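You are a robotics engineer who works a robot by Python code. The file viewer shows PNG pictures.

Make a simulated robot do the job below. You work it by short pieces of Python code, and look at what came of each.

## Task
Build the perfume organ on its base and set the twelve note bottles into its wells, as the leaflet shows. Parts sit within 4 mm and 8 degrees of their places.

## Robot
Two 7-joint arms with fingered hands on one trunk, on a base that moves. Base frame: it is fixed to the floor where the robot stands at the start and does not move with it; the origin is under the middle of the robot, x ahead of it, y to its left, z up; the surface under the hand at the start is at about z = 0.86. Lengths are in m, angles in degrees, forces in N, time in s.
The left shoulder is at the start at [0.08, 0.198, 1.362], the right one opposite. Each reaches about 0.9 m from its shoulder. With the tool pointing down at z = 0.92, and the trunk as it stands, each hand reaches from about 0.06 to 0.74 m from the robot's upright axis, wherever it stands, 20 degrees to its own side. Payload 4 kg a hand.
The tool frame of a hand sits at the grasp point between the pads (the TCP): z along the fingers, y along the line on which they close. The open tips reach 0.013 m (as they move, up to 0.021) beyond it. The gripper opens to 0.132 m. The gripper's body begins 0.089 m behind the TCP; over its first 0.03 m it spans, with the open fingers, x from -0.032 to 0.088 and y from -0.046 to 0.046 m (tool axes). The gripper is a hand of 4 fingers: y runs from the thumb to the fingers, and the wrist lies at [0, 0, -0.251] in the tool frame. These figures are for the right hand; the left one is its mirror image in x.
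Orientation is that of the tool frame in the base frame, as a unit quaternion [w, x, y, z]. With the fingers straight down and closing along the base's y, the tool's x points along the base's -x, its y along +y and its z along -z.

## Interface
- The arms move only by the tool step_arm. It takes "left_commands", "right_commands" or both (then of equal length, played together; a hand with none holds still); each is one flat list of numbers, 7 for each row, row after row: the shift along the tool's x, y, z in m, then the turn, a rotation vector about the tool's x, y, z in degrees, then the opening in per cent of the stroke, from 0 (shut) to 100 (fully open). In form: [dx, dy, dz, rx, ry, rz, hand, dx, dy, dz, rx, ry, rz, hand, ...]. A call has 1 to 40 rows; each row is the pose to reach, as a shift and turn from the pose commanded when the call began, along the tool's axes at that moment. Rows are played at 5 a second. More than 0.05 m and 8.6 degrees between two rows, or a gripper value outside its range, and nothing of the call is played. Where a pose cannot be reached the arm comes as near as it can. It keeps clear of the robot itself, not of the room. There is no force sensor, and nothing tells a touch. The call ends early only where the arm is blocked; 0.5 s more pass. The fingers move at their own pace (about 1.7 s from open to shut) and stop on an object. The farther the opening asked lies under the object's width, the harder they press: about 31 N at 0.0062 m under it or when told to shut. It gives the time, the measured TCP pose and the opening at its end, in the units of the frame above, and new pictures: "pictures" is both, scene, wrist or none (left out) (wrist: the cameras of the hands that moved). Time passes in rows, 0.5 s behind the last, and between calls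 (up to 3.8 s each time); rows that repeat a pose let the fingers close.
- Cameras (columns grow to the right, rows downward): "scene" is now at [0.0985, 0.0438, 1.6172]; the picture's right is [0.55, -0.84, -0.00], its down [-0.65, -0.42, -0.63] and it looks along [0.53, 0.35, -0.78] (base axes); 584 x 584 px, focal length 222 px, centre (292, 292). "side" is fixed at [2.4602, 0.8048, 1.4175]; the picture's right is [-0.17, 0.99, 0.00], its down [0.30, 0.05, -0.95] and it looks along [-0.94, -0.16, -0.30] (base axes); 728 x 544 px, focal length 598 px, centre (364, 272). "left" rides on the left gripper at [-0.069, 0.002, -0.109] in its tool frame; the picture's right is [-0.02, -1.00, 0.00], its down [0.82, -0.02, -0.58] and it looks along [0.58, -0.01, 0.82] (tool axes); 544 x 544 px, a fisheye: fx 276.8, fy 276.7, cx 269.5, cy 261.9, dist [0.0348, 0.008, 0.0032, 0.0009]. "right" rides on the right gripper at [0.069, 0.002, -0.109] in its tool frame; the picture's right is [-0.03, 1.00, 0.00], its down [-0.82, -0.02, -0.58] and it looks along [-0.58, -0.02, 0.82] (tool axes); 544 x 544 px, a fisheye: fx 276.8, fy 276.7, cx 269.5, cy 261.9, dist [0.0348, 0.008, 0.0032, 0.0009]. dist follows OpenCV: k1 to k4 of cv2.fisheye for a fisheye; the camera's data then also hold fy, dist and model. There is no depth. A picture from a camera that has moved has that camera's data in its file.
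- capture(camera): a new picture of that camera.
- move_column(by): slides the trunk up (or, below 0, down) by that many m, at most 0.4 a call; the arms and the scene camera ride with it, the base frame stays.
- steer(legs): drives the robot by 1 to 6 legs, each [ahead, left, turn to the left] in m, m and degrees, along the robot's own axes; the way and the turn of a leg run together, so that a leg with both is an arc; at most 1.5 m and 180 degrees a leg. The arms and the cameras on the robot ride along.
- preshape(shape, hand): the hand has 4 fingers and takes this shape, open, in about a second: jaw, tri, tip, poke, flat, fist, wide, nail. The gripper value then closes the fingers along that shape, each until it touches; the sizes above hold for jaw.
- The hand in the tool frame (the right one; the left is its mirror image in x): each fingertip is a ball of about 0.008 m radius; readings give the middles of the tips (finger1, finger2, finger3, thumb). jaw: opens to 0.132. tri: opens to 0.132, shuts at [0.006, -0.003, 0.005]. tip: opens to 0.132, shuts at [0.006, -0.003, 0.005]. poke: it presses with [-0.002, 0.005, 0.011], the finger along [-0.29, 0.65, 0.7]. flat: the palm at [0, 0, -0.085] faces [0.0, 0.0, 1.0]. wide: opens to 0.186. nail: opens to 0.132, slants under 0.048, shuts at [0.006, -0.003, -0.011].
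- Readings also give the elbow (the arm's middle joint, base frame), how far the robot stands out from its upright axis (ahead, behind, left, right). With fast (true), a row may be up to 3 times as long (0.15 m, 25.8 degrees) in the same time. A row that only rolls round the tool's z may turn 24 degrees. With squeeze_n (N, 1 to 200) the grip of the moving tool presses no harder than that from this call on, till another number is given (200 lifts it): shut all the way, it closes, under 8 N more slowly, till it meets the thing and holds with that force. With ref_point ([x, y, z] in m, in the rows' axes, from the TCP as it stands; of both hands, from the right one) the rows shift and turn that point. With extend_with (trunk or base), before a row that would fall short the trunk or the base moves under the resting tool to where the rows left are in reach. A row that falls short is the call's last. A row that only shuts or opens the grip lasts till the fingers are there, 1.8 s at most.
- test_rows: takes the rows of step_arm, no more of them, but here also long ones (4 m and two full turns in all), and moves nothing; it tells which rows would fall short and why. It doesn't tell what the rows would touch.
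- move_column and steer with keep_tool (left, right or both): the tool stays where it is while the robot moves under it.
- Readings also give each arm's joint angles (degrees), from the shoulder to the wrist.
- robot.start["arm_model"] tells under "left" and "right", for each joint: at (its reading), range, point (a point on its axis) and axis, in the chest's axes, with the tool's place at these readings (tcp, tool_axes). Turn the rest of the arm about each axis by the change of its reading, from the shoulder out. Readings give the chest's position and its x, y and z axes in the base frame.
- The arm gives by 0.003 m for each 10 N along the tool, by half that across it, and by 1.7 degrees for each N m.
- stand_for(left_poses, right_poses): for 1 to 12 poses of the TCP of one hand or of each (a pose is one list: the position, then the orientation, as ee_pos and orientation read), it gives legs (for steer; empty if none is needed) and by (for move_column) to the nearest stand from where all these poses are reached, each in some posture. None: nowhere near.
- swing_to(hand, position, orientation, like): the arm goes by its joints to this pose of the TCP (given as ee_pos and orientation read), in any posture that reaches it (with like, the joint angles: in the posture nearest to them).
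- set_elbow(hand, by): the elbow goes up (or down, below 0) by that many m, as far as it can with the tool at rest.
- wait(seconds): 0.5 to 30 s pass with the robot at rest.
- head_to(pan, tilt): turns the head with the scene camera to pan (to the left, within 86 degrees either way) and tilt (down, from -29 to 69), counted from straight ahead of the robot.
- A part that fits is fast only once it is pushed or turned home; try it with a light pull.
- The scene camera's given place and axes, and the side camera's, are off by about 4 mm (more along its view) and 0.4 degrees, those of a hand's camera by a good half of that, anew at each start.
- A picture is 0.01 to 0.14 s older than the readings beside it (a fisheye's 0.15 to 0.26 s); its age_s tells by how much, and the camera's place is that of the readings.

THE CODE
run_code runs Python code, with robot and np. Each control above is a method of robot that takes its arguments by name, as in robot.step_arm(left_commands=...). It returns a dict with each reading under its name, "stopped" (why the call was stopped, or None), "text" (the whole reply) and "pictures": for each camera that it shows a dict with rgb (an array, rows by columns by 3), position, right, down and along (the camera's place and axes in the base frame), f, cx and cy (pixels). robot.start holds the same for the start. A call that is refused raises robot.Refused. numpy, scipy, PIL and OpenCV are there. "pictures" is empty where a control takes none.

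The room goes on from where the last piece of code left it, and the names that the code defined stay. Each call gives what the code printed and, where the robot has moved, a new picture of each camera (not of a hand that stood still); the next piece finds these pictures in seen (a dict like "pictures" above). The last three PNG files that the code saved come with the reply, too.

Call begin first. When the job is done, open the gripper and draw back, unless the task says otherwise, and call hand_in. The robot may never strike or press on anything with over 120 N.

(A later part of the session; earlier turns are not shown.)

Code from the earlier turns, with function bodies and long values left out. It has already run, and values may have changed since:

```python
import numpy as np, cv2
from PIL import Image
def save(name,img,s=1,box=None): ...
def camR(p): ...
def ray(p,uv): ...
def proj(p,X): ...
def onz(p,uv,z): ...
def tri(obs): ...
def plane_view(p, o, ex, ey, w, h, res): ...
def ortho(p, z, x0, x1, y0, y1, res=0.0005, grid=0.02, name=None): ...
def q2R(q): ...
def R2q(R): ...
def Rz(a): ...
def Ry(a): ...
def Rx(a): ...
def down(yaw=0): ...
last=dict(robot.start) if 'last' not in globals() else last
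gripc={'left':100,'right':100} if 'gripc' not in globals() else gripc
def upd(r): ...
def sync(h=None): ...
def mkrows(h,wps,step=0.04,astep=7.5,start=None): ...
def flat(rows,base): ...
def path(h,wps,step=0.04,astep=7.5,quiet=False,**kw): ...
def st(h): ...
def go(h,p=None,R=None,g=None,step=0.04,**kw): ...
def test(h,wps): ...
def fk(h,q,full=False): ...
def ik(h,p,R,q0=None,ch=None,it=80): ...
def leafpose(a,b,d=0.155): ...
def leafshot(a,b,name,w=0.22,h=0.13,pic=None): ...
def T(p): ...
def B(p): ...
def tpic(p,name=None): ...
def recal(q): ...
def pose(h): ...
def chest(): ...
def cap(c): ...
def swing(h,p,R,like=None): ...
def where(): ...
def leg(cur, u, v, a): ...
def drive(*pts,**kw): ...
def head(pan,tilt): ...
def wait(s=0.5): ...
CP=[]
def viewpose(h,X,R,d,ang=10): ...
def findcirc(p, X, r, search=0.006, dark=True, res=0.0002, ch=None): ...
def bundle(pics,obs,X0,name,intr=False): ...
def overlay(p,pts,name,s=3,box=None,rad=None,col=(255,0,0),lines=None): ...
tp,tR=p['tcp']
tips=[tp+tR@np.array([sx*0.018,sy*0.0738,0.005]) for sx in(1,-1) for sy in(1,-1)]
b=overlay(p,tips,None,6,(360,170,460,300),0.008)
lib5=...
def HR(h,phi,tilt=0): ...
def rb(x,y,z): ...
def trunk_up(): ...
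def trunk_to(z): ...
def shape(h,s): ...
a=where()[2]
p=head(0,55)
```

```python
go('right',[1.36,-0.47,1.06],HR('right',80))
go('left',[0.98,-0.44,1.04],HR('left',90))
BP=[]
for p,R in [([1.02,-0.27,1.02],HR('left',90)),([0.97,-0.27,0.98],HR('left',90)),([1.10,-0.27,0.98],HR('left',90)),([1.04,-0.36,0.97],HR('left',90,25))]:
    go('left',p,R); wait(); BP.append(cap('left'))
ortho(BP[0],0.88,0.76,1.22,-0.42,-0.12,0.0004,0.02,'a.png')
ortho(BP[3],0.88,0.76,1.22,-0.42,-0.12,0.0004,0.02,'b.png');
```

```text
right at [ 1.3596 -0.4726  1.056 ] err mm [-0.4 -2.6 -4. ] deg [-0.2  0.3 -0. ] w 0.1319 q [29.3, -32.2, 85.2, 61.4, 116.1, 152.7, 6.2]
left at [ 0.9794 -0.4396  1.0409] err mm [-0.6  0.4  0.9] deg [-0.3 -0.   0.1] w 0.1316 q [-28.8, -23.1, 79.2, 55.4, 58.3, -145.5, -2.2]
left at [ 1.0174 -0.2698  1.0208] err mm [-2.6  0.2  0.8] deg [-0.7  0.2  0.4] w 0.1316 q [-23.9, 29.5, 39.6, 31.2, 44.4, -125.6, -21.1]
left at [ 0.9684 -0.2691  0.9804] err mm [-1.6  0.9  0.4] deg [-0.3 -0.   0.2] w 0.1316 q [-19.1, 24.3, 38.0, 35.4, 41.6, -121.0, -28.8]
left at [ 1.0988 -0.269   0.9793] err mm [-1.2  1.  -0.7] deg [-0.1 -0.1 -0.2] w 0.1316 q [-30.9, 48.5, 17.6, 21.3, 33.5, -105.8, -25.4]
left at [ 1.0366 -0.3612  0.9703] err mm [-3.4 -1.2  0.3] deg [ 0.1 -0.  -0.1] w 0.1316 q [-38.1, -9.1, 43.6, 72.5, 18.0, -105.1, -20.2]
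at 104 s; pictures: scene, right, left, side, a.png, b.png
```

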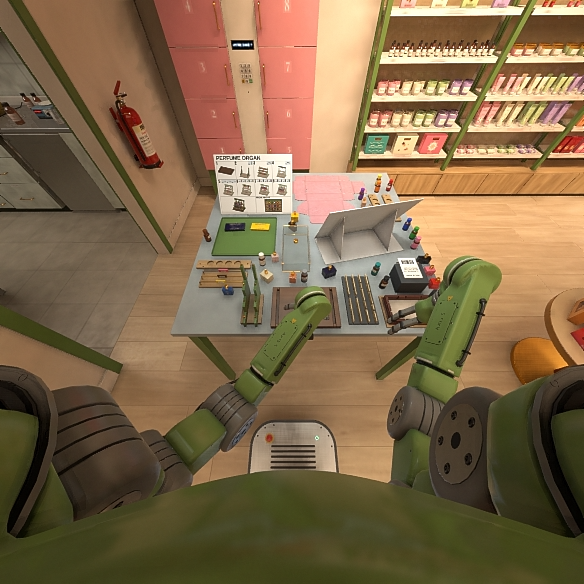

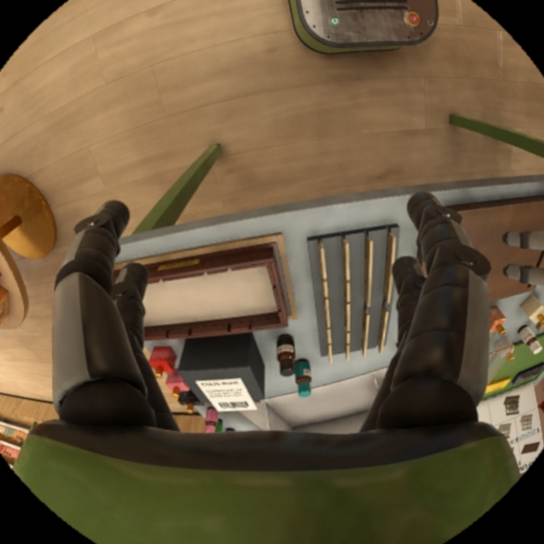

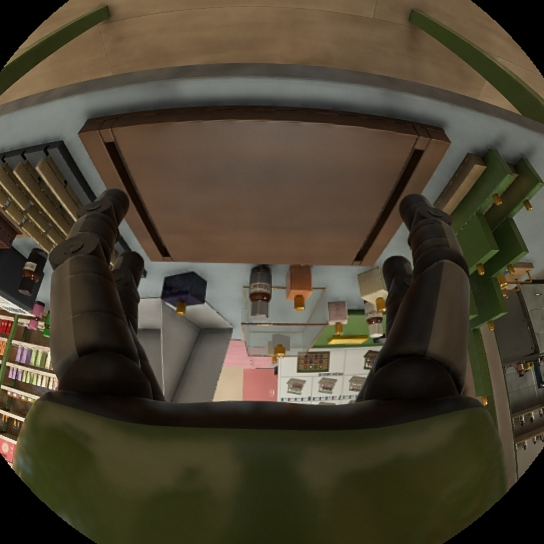

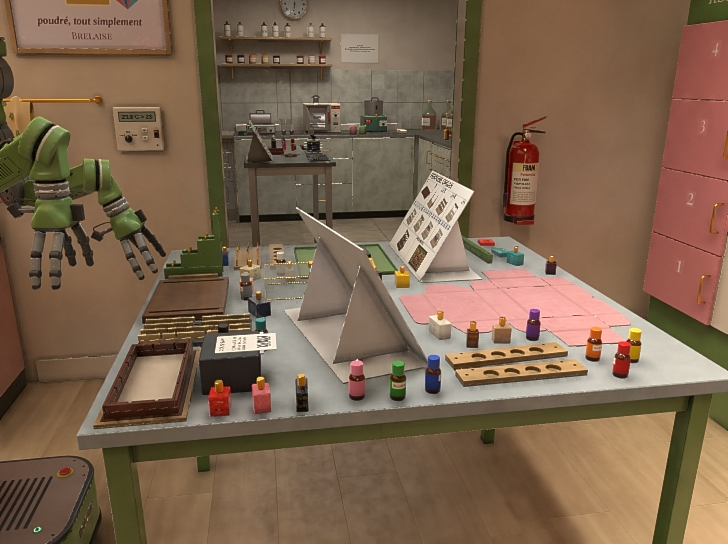

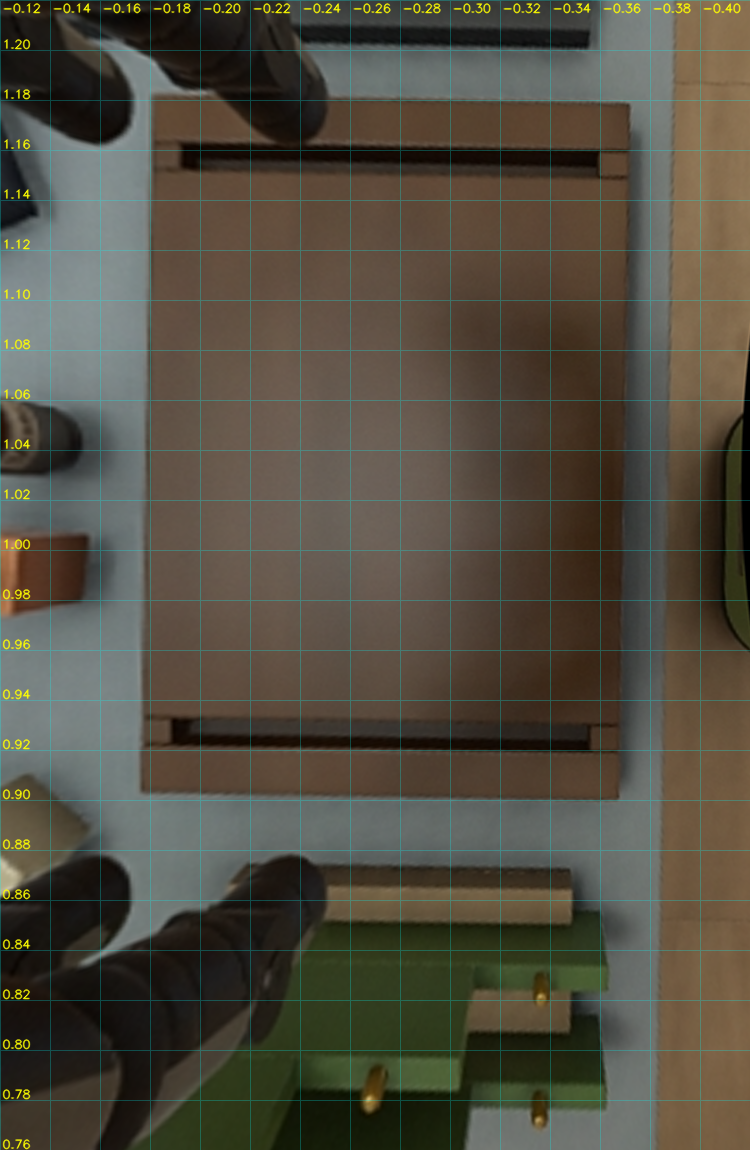

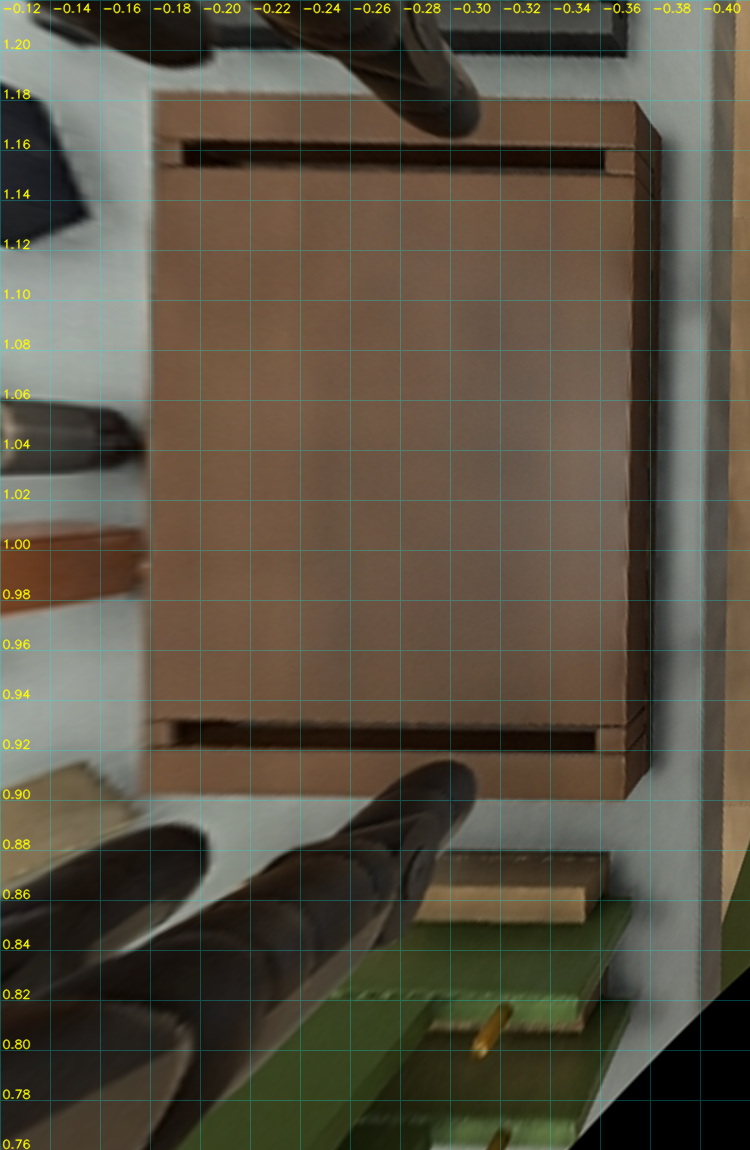

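```python
PP=[]
for p,R in [([0.95,-0.33,1.0],HR('left',150,35)),([0.94,-0.28,1.0],HR('left',175,35)),([0.90,-0.42,1.03],HR('left',110,30)),([0.83,-0.42,1.03],HR('left',90,25)),([0.83,-0.36,1.06],HR('left',90,5)),([0.73,-0.40,1.04],HR('left',60,25))]:
    print(ik('left',p,R))
    go('left',p,R); wait(); PP.append(cap('left'))
save('a.png',PP[1],2.5,(40,0,500,420)); save('b.png',PP[3],3,(100,0,440,400)); save('c.png',PP[4],3,(100,0,440,400))
```

```text
(array([ -36.4125,    6.2392,   44.0756,   51.0694,   11.1404, -129.6992,   45.8463]), np.float64(2.940545069057353e-06))
left at [ 0.9495 -0.3309  1.0025] err mm [-0.5 -0.9  2.5] deg [-0.2  0.1 -0.2] w 0.1316 q [-36.7, 5.2, 45.3, 52.0, 12.0, -131.5, 46.4]
(array([ -30.6321,   36.5934,   27.8852,   24.1554,   15.1659, -130.0191,   69.6586]), np.float64(8.764351586751786e-06))
left at [ 0.9382 -0.2821  1.001 ] err mm [-1.8 -2.1  1. ] deg [-0.3  0.1  0.2] w 0.1316 q [-30.7, 35.1, 29.5, 24.8, 16.1, -131.6, 70.3]
(array([ -32.1019,  -36.3847,   58.6298,   93.6899,   16.4783, -118.2226,   -4.12  ]), np.float64(3.0348011337811432e-05))
left at [ 0.9006 -0.4231  1.029 ] err mm [ 0.6 -3.1 -1. ] deg [-0.   0.1 -0.1] w 0.1316 q [-32.8, -35.9, 57.9, 94.8, 17.0, -120.0, -3.0]
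(array([  -8.9261,  -39.4486,   56.7343,  101.8497,   34.7717, -115.934 ,  -43.0986]), np.float64(5.1801075918878735e-05))
left at [ 0.8306 -0.4227  1.0314] err mm [ 0.6 -2.7  1.4] deg [-0.1 -0.2 -0. ] w 0.1316 q [-9.2, -40.7, 57.0, 102.9, 34.6, -115.7, -43.0]
(array([  -5.6215,  -15.6876,   74.812 ,   58.014 ,   58.8378, -146.9371,  -24.7973]), np.float64(0.00012762135732252301))
left at [ 0.8294 -0.3591  1.0598] err mm [-0.6  0.9 -0.2] deg [-0.1 -0.  -0.1] w 0.1316 q [-5.7, -17.1, 76.0, 58.4, 58.8, -147.0, -24.9]
(array([  21.3062,  -28.2942,   56.2837,   92.9642,   67.1837, -130.566 ,  -85.7666]), np.float64(0.00018812192637774136))
left at [ 0.7313 -0.4012  1.0412] err mm [ 1.3 -1.2  1.2] deg [ 0.1  0.2 -0.2] w 0.1316 q [21.2, -30.0, 58.7, 92.8, 67.6, -131.3, -85.3]
at 117 s; pictures: scene, left, side, a.png, b.png, c.png
```

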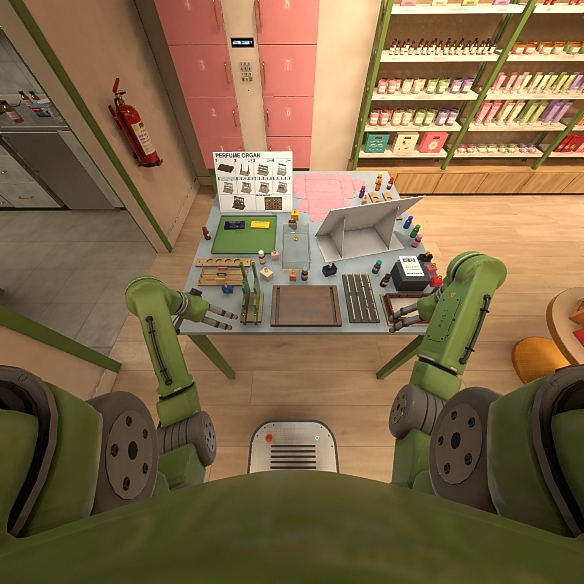

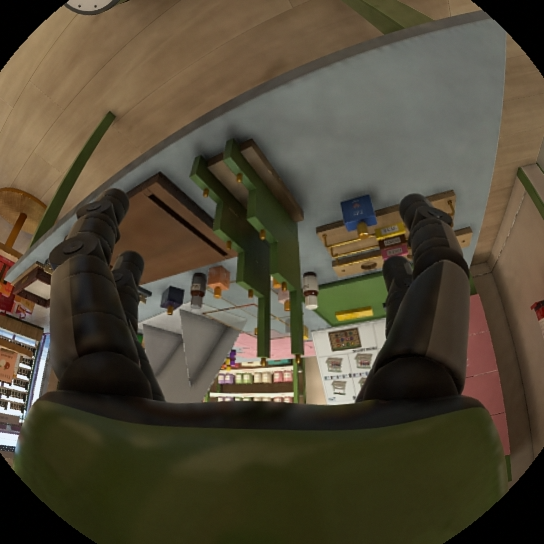

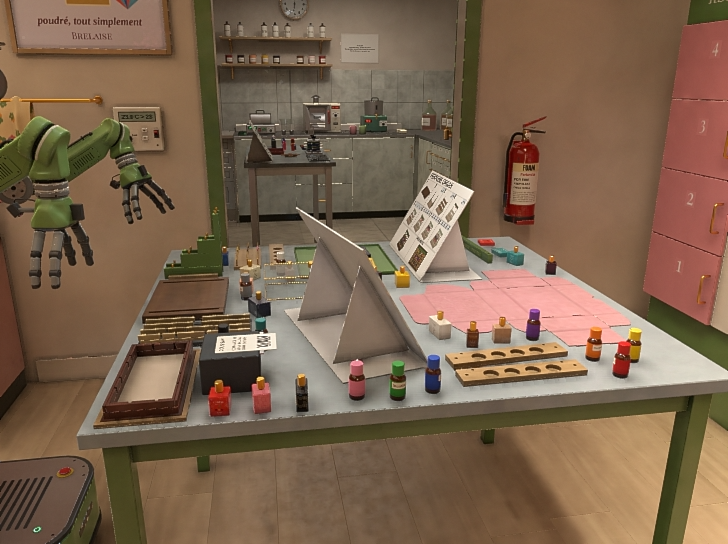

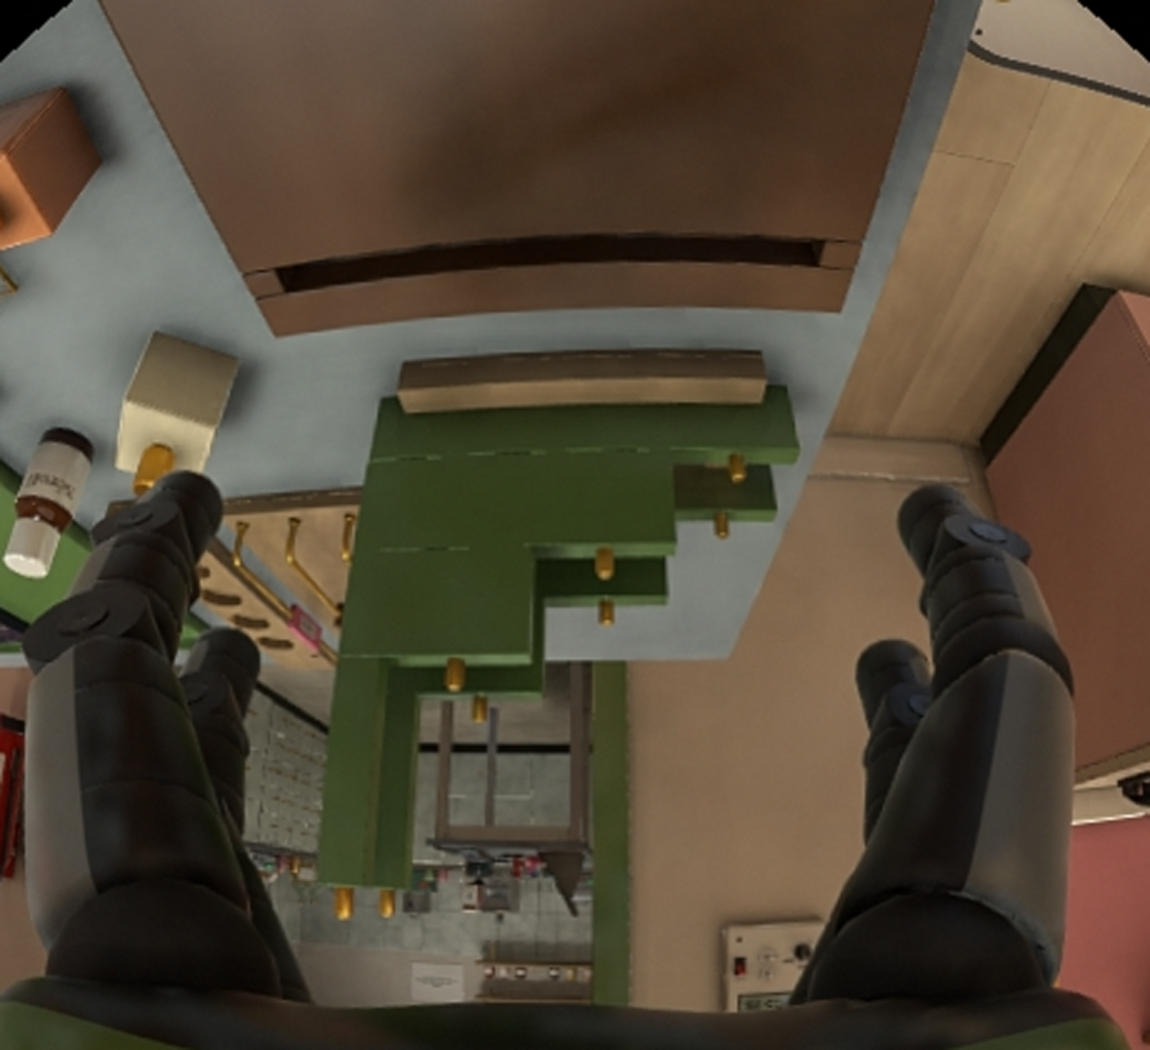

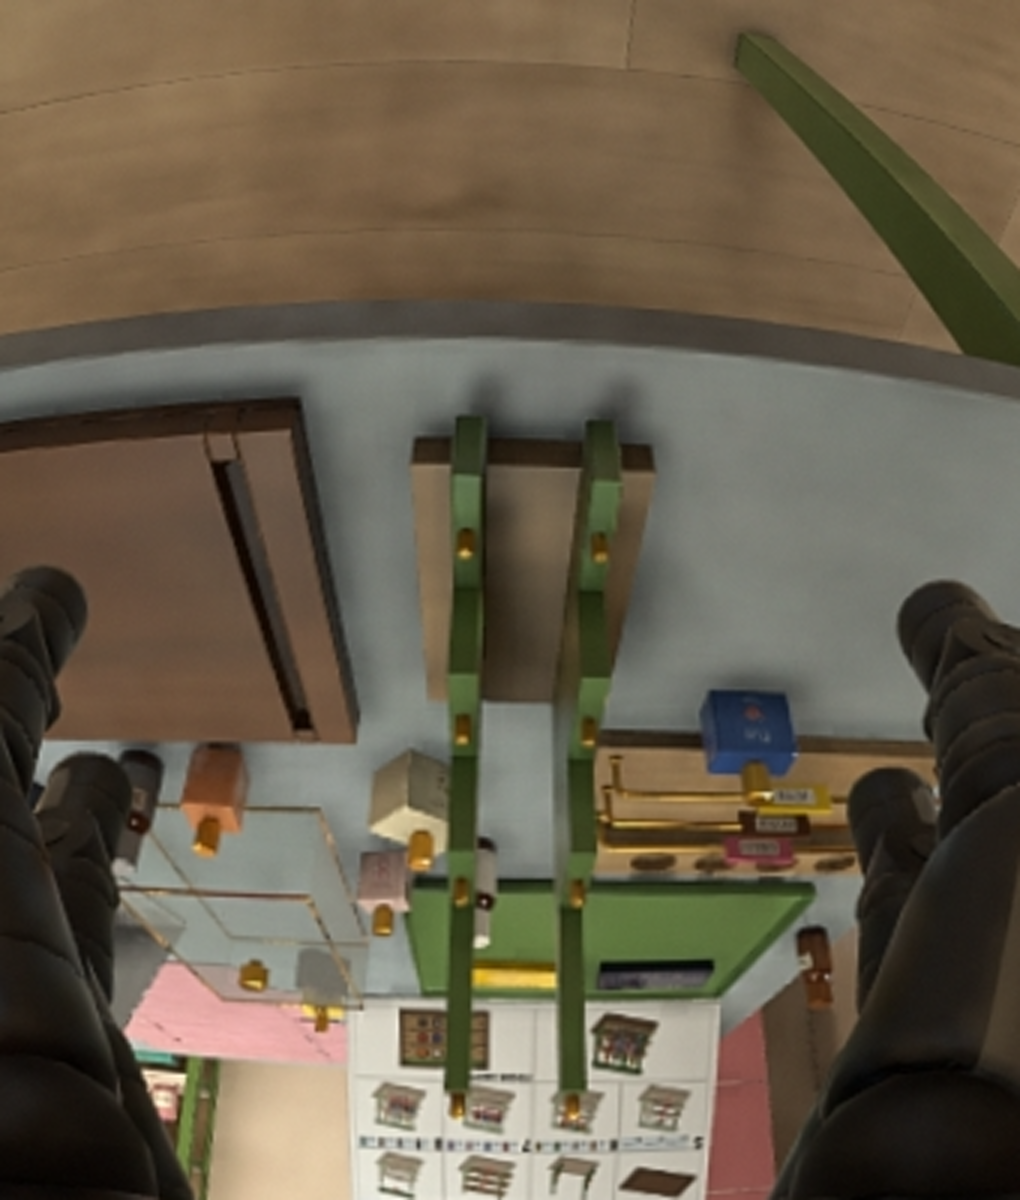

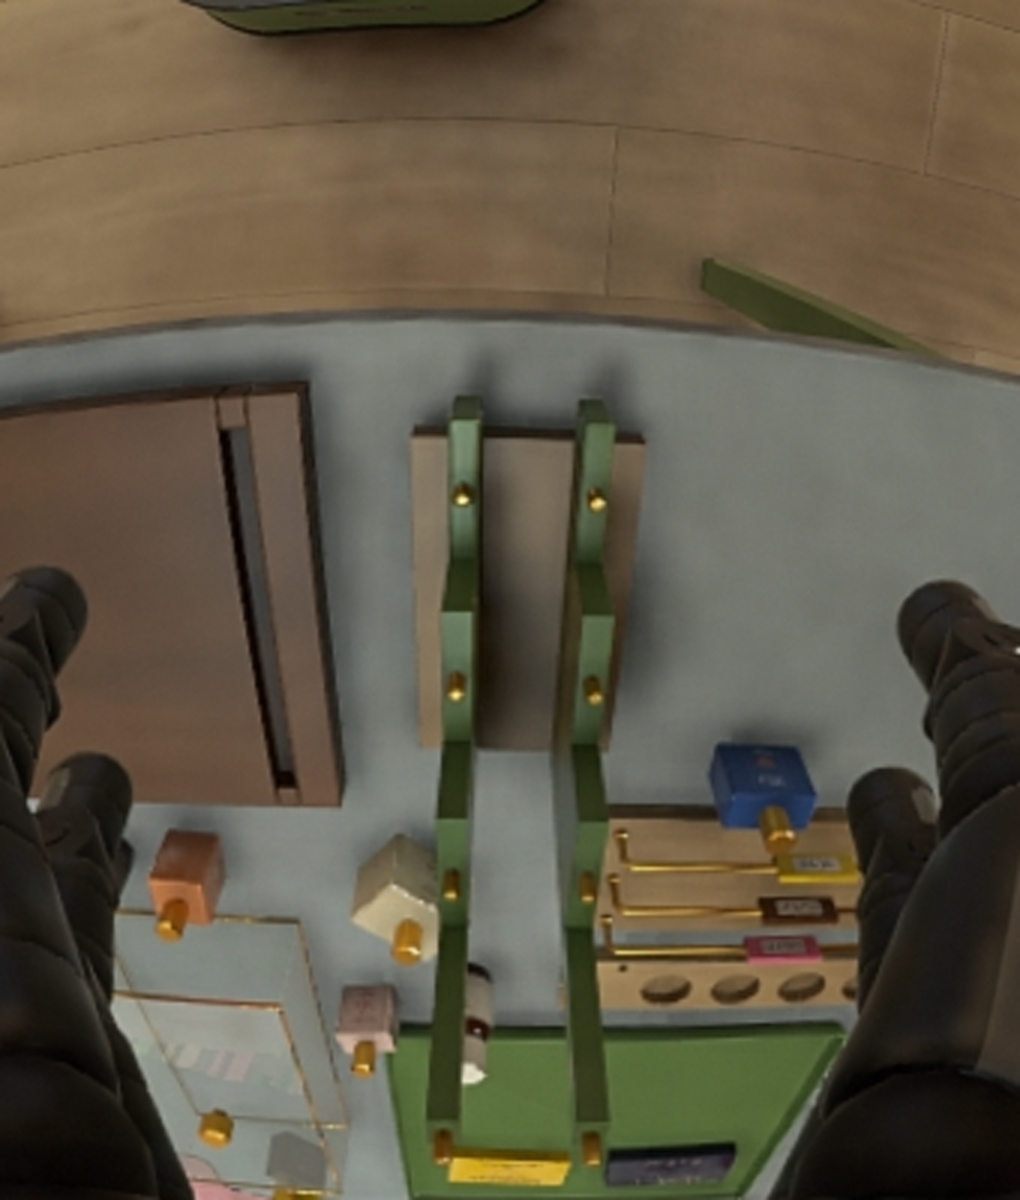

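```python
def sideview(p,u,v0,v1,z0,z1,res=0.00025,grid=0.02,name=None):
    # plane u=const; right=+v, up=+z
    im=plane_view(p,[u,v0,z1],[0,1,0],[0,0,-1],v1-v0,z1-z0,res).copy(); return gridit(im,v0,v1,z0,z1,res,grid,name)
def frontview(p,v,u0,u1,z0,z1,res=0.00025,grid=0.02,name=None):
    im=plane_view(p,[u0,v,z1],[1,0,0],[0,0,-1],u1-u0,z1-z0,res).copy(); return gridit(im,u0,u1,z0,z1,res,grid,name)
def topview(p,z,u0,u1,v0,v1,res=0.00025,grid=0.02,name=None):
    im=plane_view(p,[u0,v1,z],[1,0,0],[0,-1,0],u1-u0,v1-v0,res).copy(); return gridit(im,u0,u1,v0,v1,res,grid,name)
def gridit(im,a0,a1,b0,b1,res,grid,name):
    if grid:
        ov=im.copy(); As=np.arange(np.ceil(a0/grid),np.floor(a1/grid)+1)*grid; Bs=np.arange(np.ceil(b0/grid),np.floor(b1/grid)+1)*grid
        for b in Bs: r=int(round((b1-b)/res)); cv2.line(ov,(0,r),(im.shape[1],r),(0,255,255),1)
        for a in As: c=int(round((a-a0)/res)); cv2.line(ov,(c,0),(c,im.shape[0]),(0,255,255),1)
        im=cv2.addWeighted(ov,0.22,im,0.78,0); f='%.2f' if grid>=0.01 else '%.3f'
        for b in Bs: cv2.putText(im,f%b,(2,int(round((b1-b)/res))-2),0,0.4,(255,255,0),1,cv2.LINE_AA)
        for a in As: cv2.putText(im,f%a,(int(round((a-a0)/res))+2,12),0,0.4,(255,255,0),1,cv2.LINE_AA)
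    if name: Image.fromarray(im).save(name)
    return im
def px(x,y,s,box): return ((x+0.5)/s-0.5+box[0],(y+0.5)/s-0.5+box[1])
A=lambda x,y:(PP[1],px(x,y,2.5,(40,0))); Bq=lambda x,y:(PP[3],px(x,y,3,(100,0))); Cq=lambda x,y:(PP[4],px(x,y,3,(100,0)))
for n,o in dict(p1=[A(739,477),Bq(466,552),Cq(463,497)],p2=[A(605,574),Bq(462,739),Cq(456,692)],p3=[A(455,689),Bq(461,903),Cq(449,894)],p4=[A(344,917),Bq(458,1115),Cq(441,1160)],
   q1=[A(723,535),Bq(601,555),Cq(598,503)],q2=[A(607,622),Bq(589,741),Cq(595,697)],q3=[A(480,720),Bq(576,905),Cq(588,897)],q4=[A(387,916),Bq(572,1117),Cq(591,1162)]).items(): print(n,tri(o))
sideview(PP[1],0.851,-0.39,-0.17,0.85,1.09,name='a.png');
```

```text
p1 (array([ 0.8399, -0.337 ,  0.9051]), [1.1, 0.8, 0.5])
p2 (array([ 0.8411, -0.286 ,  0.9454]), [1.4, 0.6, 1.0])
p3 (array([ 0.8424, -0.2357,  0.9867]), [1.3, 0.1, 1.2])
p4 (array([ 0.8428, -0.2017,  1.0628]), [1.1, 0.2, 1.0])
q1 (array([ 0.7955, -0.3361,  0.9049]), [1.1, 1.1, 0.1])
q2 (array([ 0.7965, -0.2851,  0.9451]), [1.0, 0.7, 0.6])
q3 (array([ 0.798 , -0.2348,  0.9863]), [0.7, 0.4, 1.1])
q4 (array([ 0.7984, -0.201 ,  1.0632]), [1.2, 0.1, 1.1])
at 117 s; pictures: a.png
```

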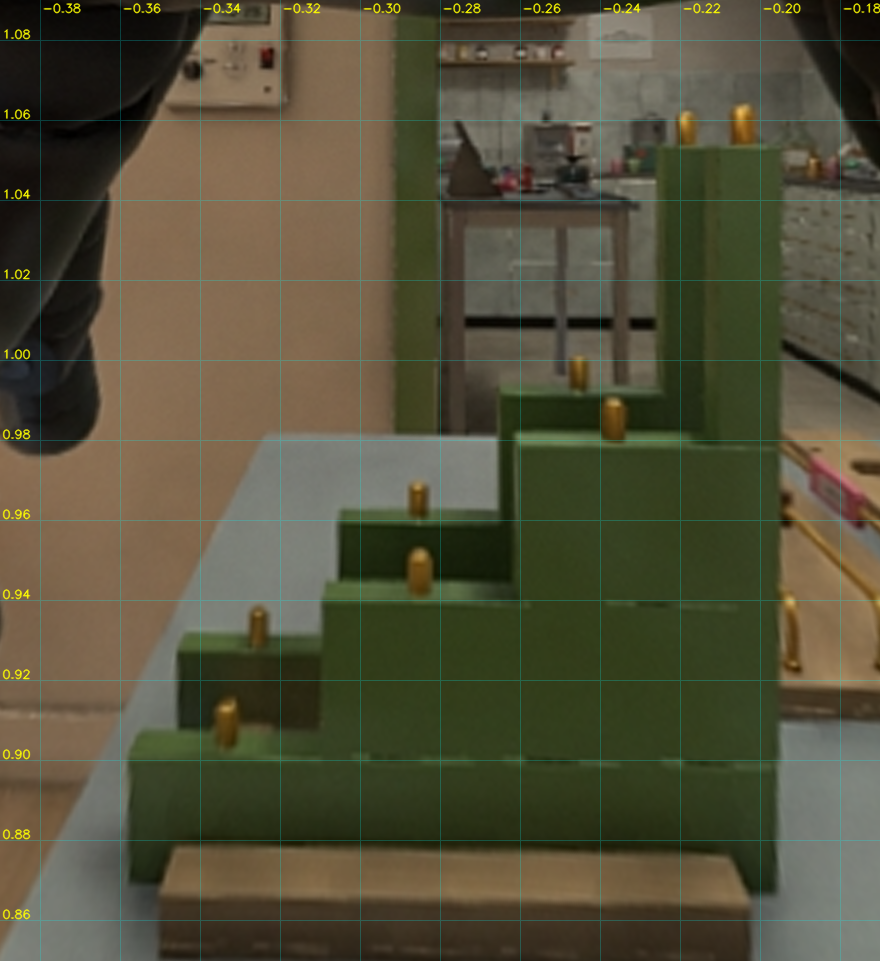

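```python
go('left',[0.80,-0.47,1.02],HR('left',60,25))
go('right',[1.12,-0.46,0.98],HR('right',90,0))
test('left',[([0.93,-0.47,1.0],HR('left',10,40))])
go('left',[0.93,-0.47,1.0],HR('left',10,40))
print(last['text'])
```

```text
STOPPED left stopped in row 3 (left hand): the arm was blocked (arm near the robot's body); the commanded pose is now the measured one ["stopped in row 3 (left hand): the arm was blocked (arm near the robot's body); the commanded pose is now the measured one"]
left at [ 0.7569 -0.4281  1.0312] err mm [-43.1  41.9  11.2] deg [-0.   0.4 -0.1] w 0.1316 q [17.8, -36.3, 56.6, 101.5, 65.3, -130.0, -83.1]
Traceback (most recent call last):
  File "code21", line 2, in <module>
    go('left',[0.80,-0.47,1.02],HR('left',60,25))
    ~~^^^^^^^^^^^^^^^^^^^^^^^^^^^^^^^^^^^^^^^^^^^
RuntimeError: stopped
at 118 s; pictures: scene, left, side
```

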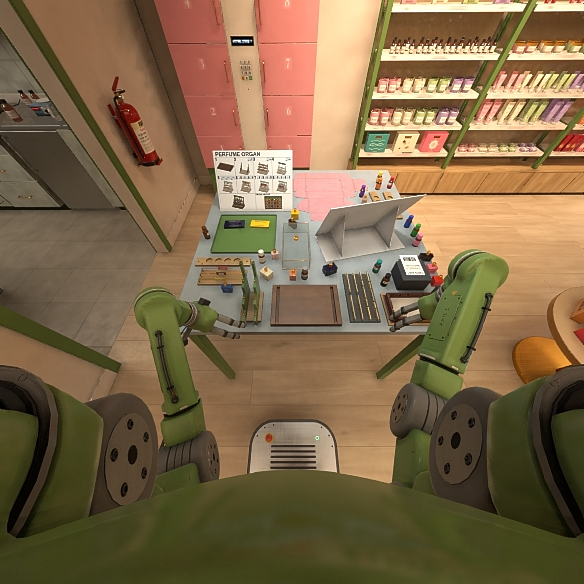

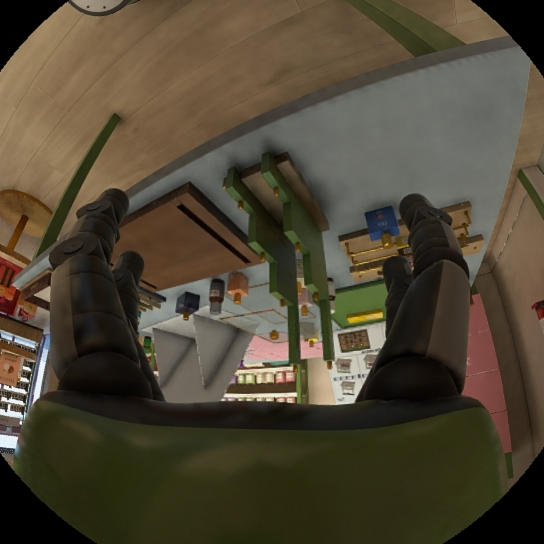

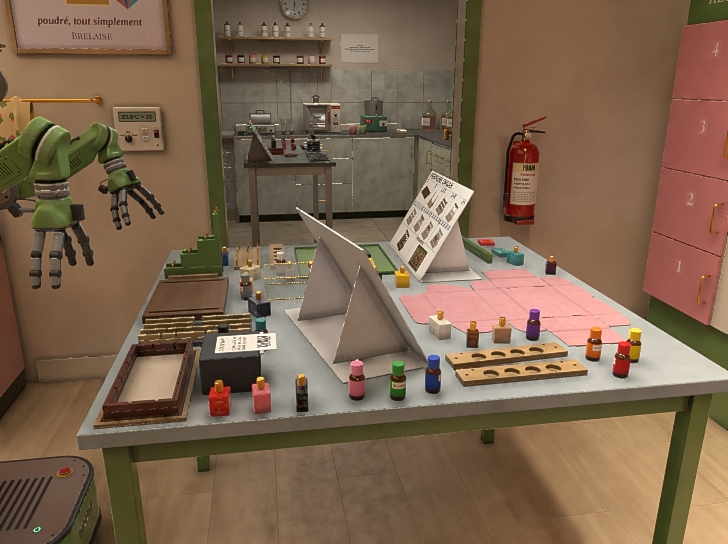

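```python
go('left',[0.80,-0.42,1.03],HR('left',45,15))
go('right',[1.13,-0.43,0.98],HR('right',0,0))
go('left',[0.94,-0.43,0.99],HR('left',0,35))
HP={}
def handshot(n):
    wait(); p=cap('left'); tp,tR=pose('right'); p['rt']=(tp,tR); p['tips']=np.array(last['right_fingertips']); HP[n]=p
    print(n,last['right_grip_width'],last['right_fingertips'])
    im=plane_view(p,tp+tR@np.array([0.018,-0.09,-0.13]),tR[:,1],tR[:,2],0.18,0.16,0.0003).copy()
    return gridit(im,-0.09,0.09,-0.03,0.13,0.0003,0.02,None)
go('right',g=20); a=handshot('jaw20')
go('right',g=7); b=handshot('jaw7')
Image.fromarray(np.hstack([a,b])).save('a.png')
```

```text
left at [ 0.7996 -0.423   1.0297] err mm [-0.4 -3.  -0.3] deg [ 0.   0.4 -0.1] w 0.1316 q [6.1, -31.8, 65.1, 88.0, 69.3, -144.4, -78.0]
right at [ 1.1277 -0.4329  0.9734] err mm [-2.3 -2.9 -6.6] deg [-0.4 -0.1 -0.3] w 0.1319 q [-9.1, -21.1, 54.9, 79.9, 117.3, 151.0, 126.3]
left at [ 0.9405 -0.4329  0.9888] err mm [ 0.5 -2.9 -1.2] deg [ 0.1 -0.  -0. ] w 0.1316 q [-1.2, -21.0, 48.2, 83.4, 86.0, -133.6, -117.3]
right at [ 1.1286 -0.4328  0.9734] err mm [-1.4 -2.8 -6.6] deg [-0.2 -0.1 -0.1] w 0.027 q [-9.0, -21.2, 54.9, 80.0, 117.5, 150.9, 126.0]
jaw20 0.027 [[0.018, 0.0213, 0.0052], [-0.0179, 0.022, 0.0043], [-0.0176, -0.0217, 0.0054], [0.0185, -0.0205, 0.0052]]
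right at [ 1.1275 -0.432   0.974 ] err mm [-2.5 -2.  -6. ] deg [-0.2 -0.1 -0.1] w 0.0073 q [-9.1, -21.0, 54.8, 79.9, 117.5, 150.9, 126.2]
jaw7 0.0086 [[0.0187, 0.0117, 0.0049], [-0.018, 0.0113, 0.0049], [-0.0171, -0.0121, 0.0045], [0.0178, -0.0129, 0.0053]]
at 129 s; pictures: scene, right, left, side, a.png
```

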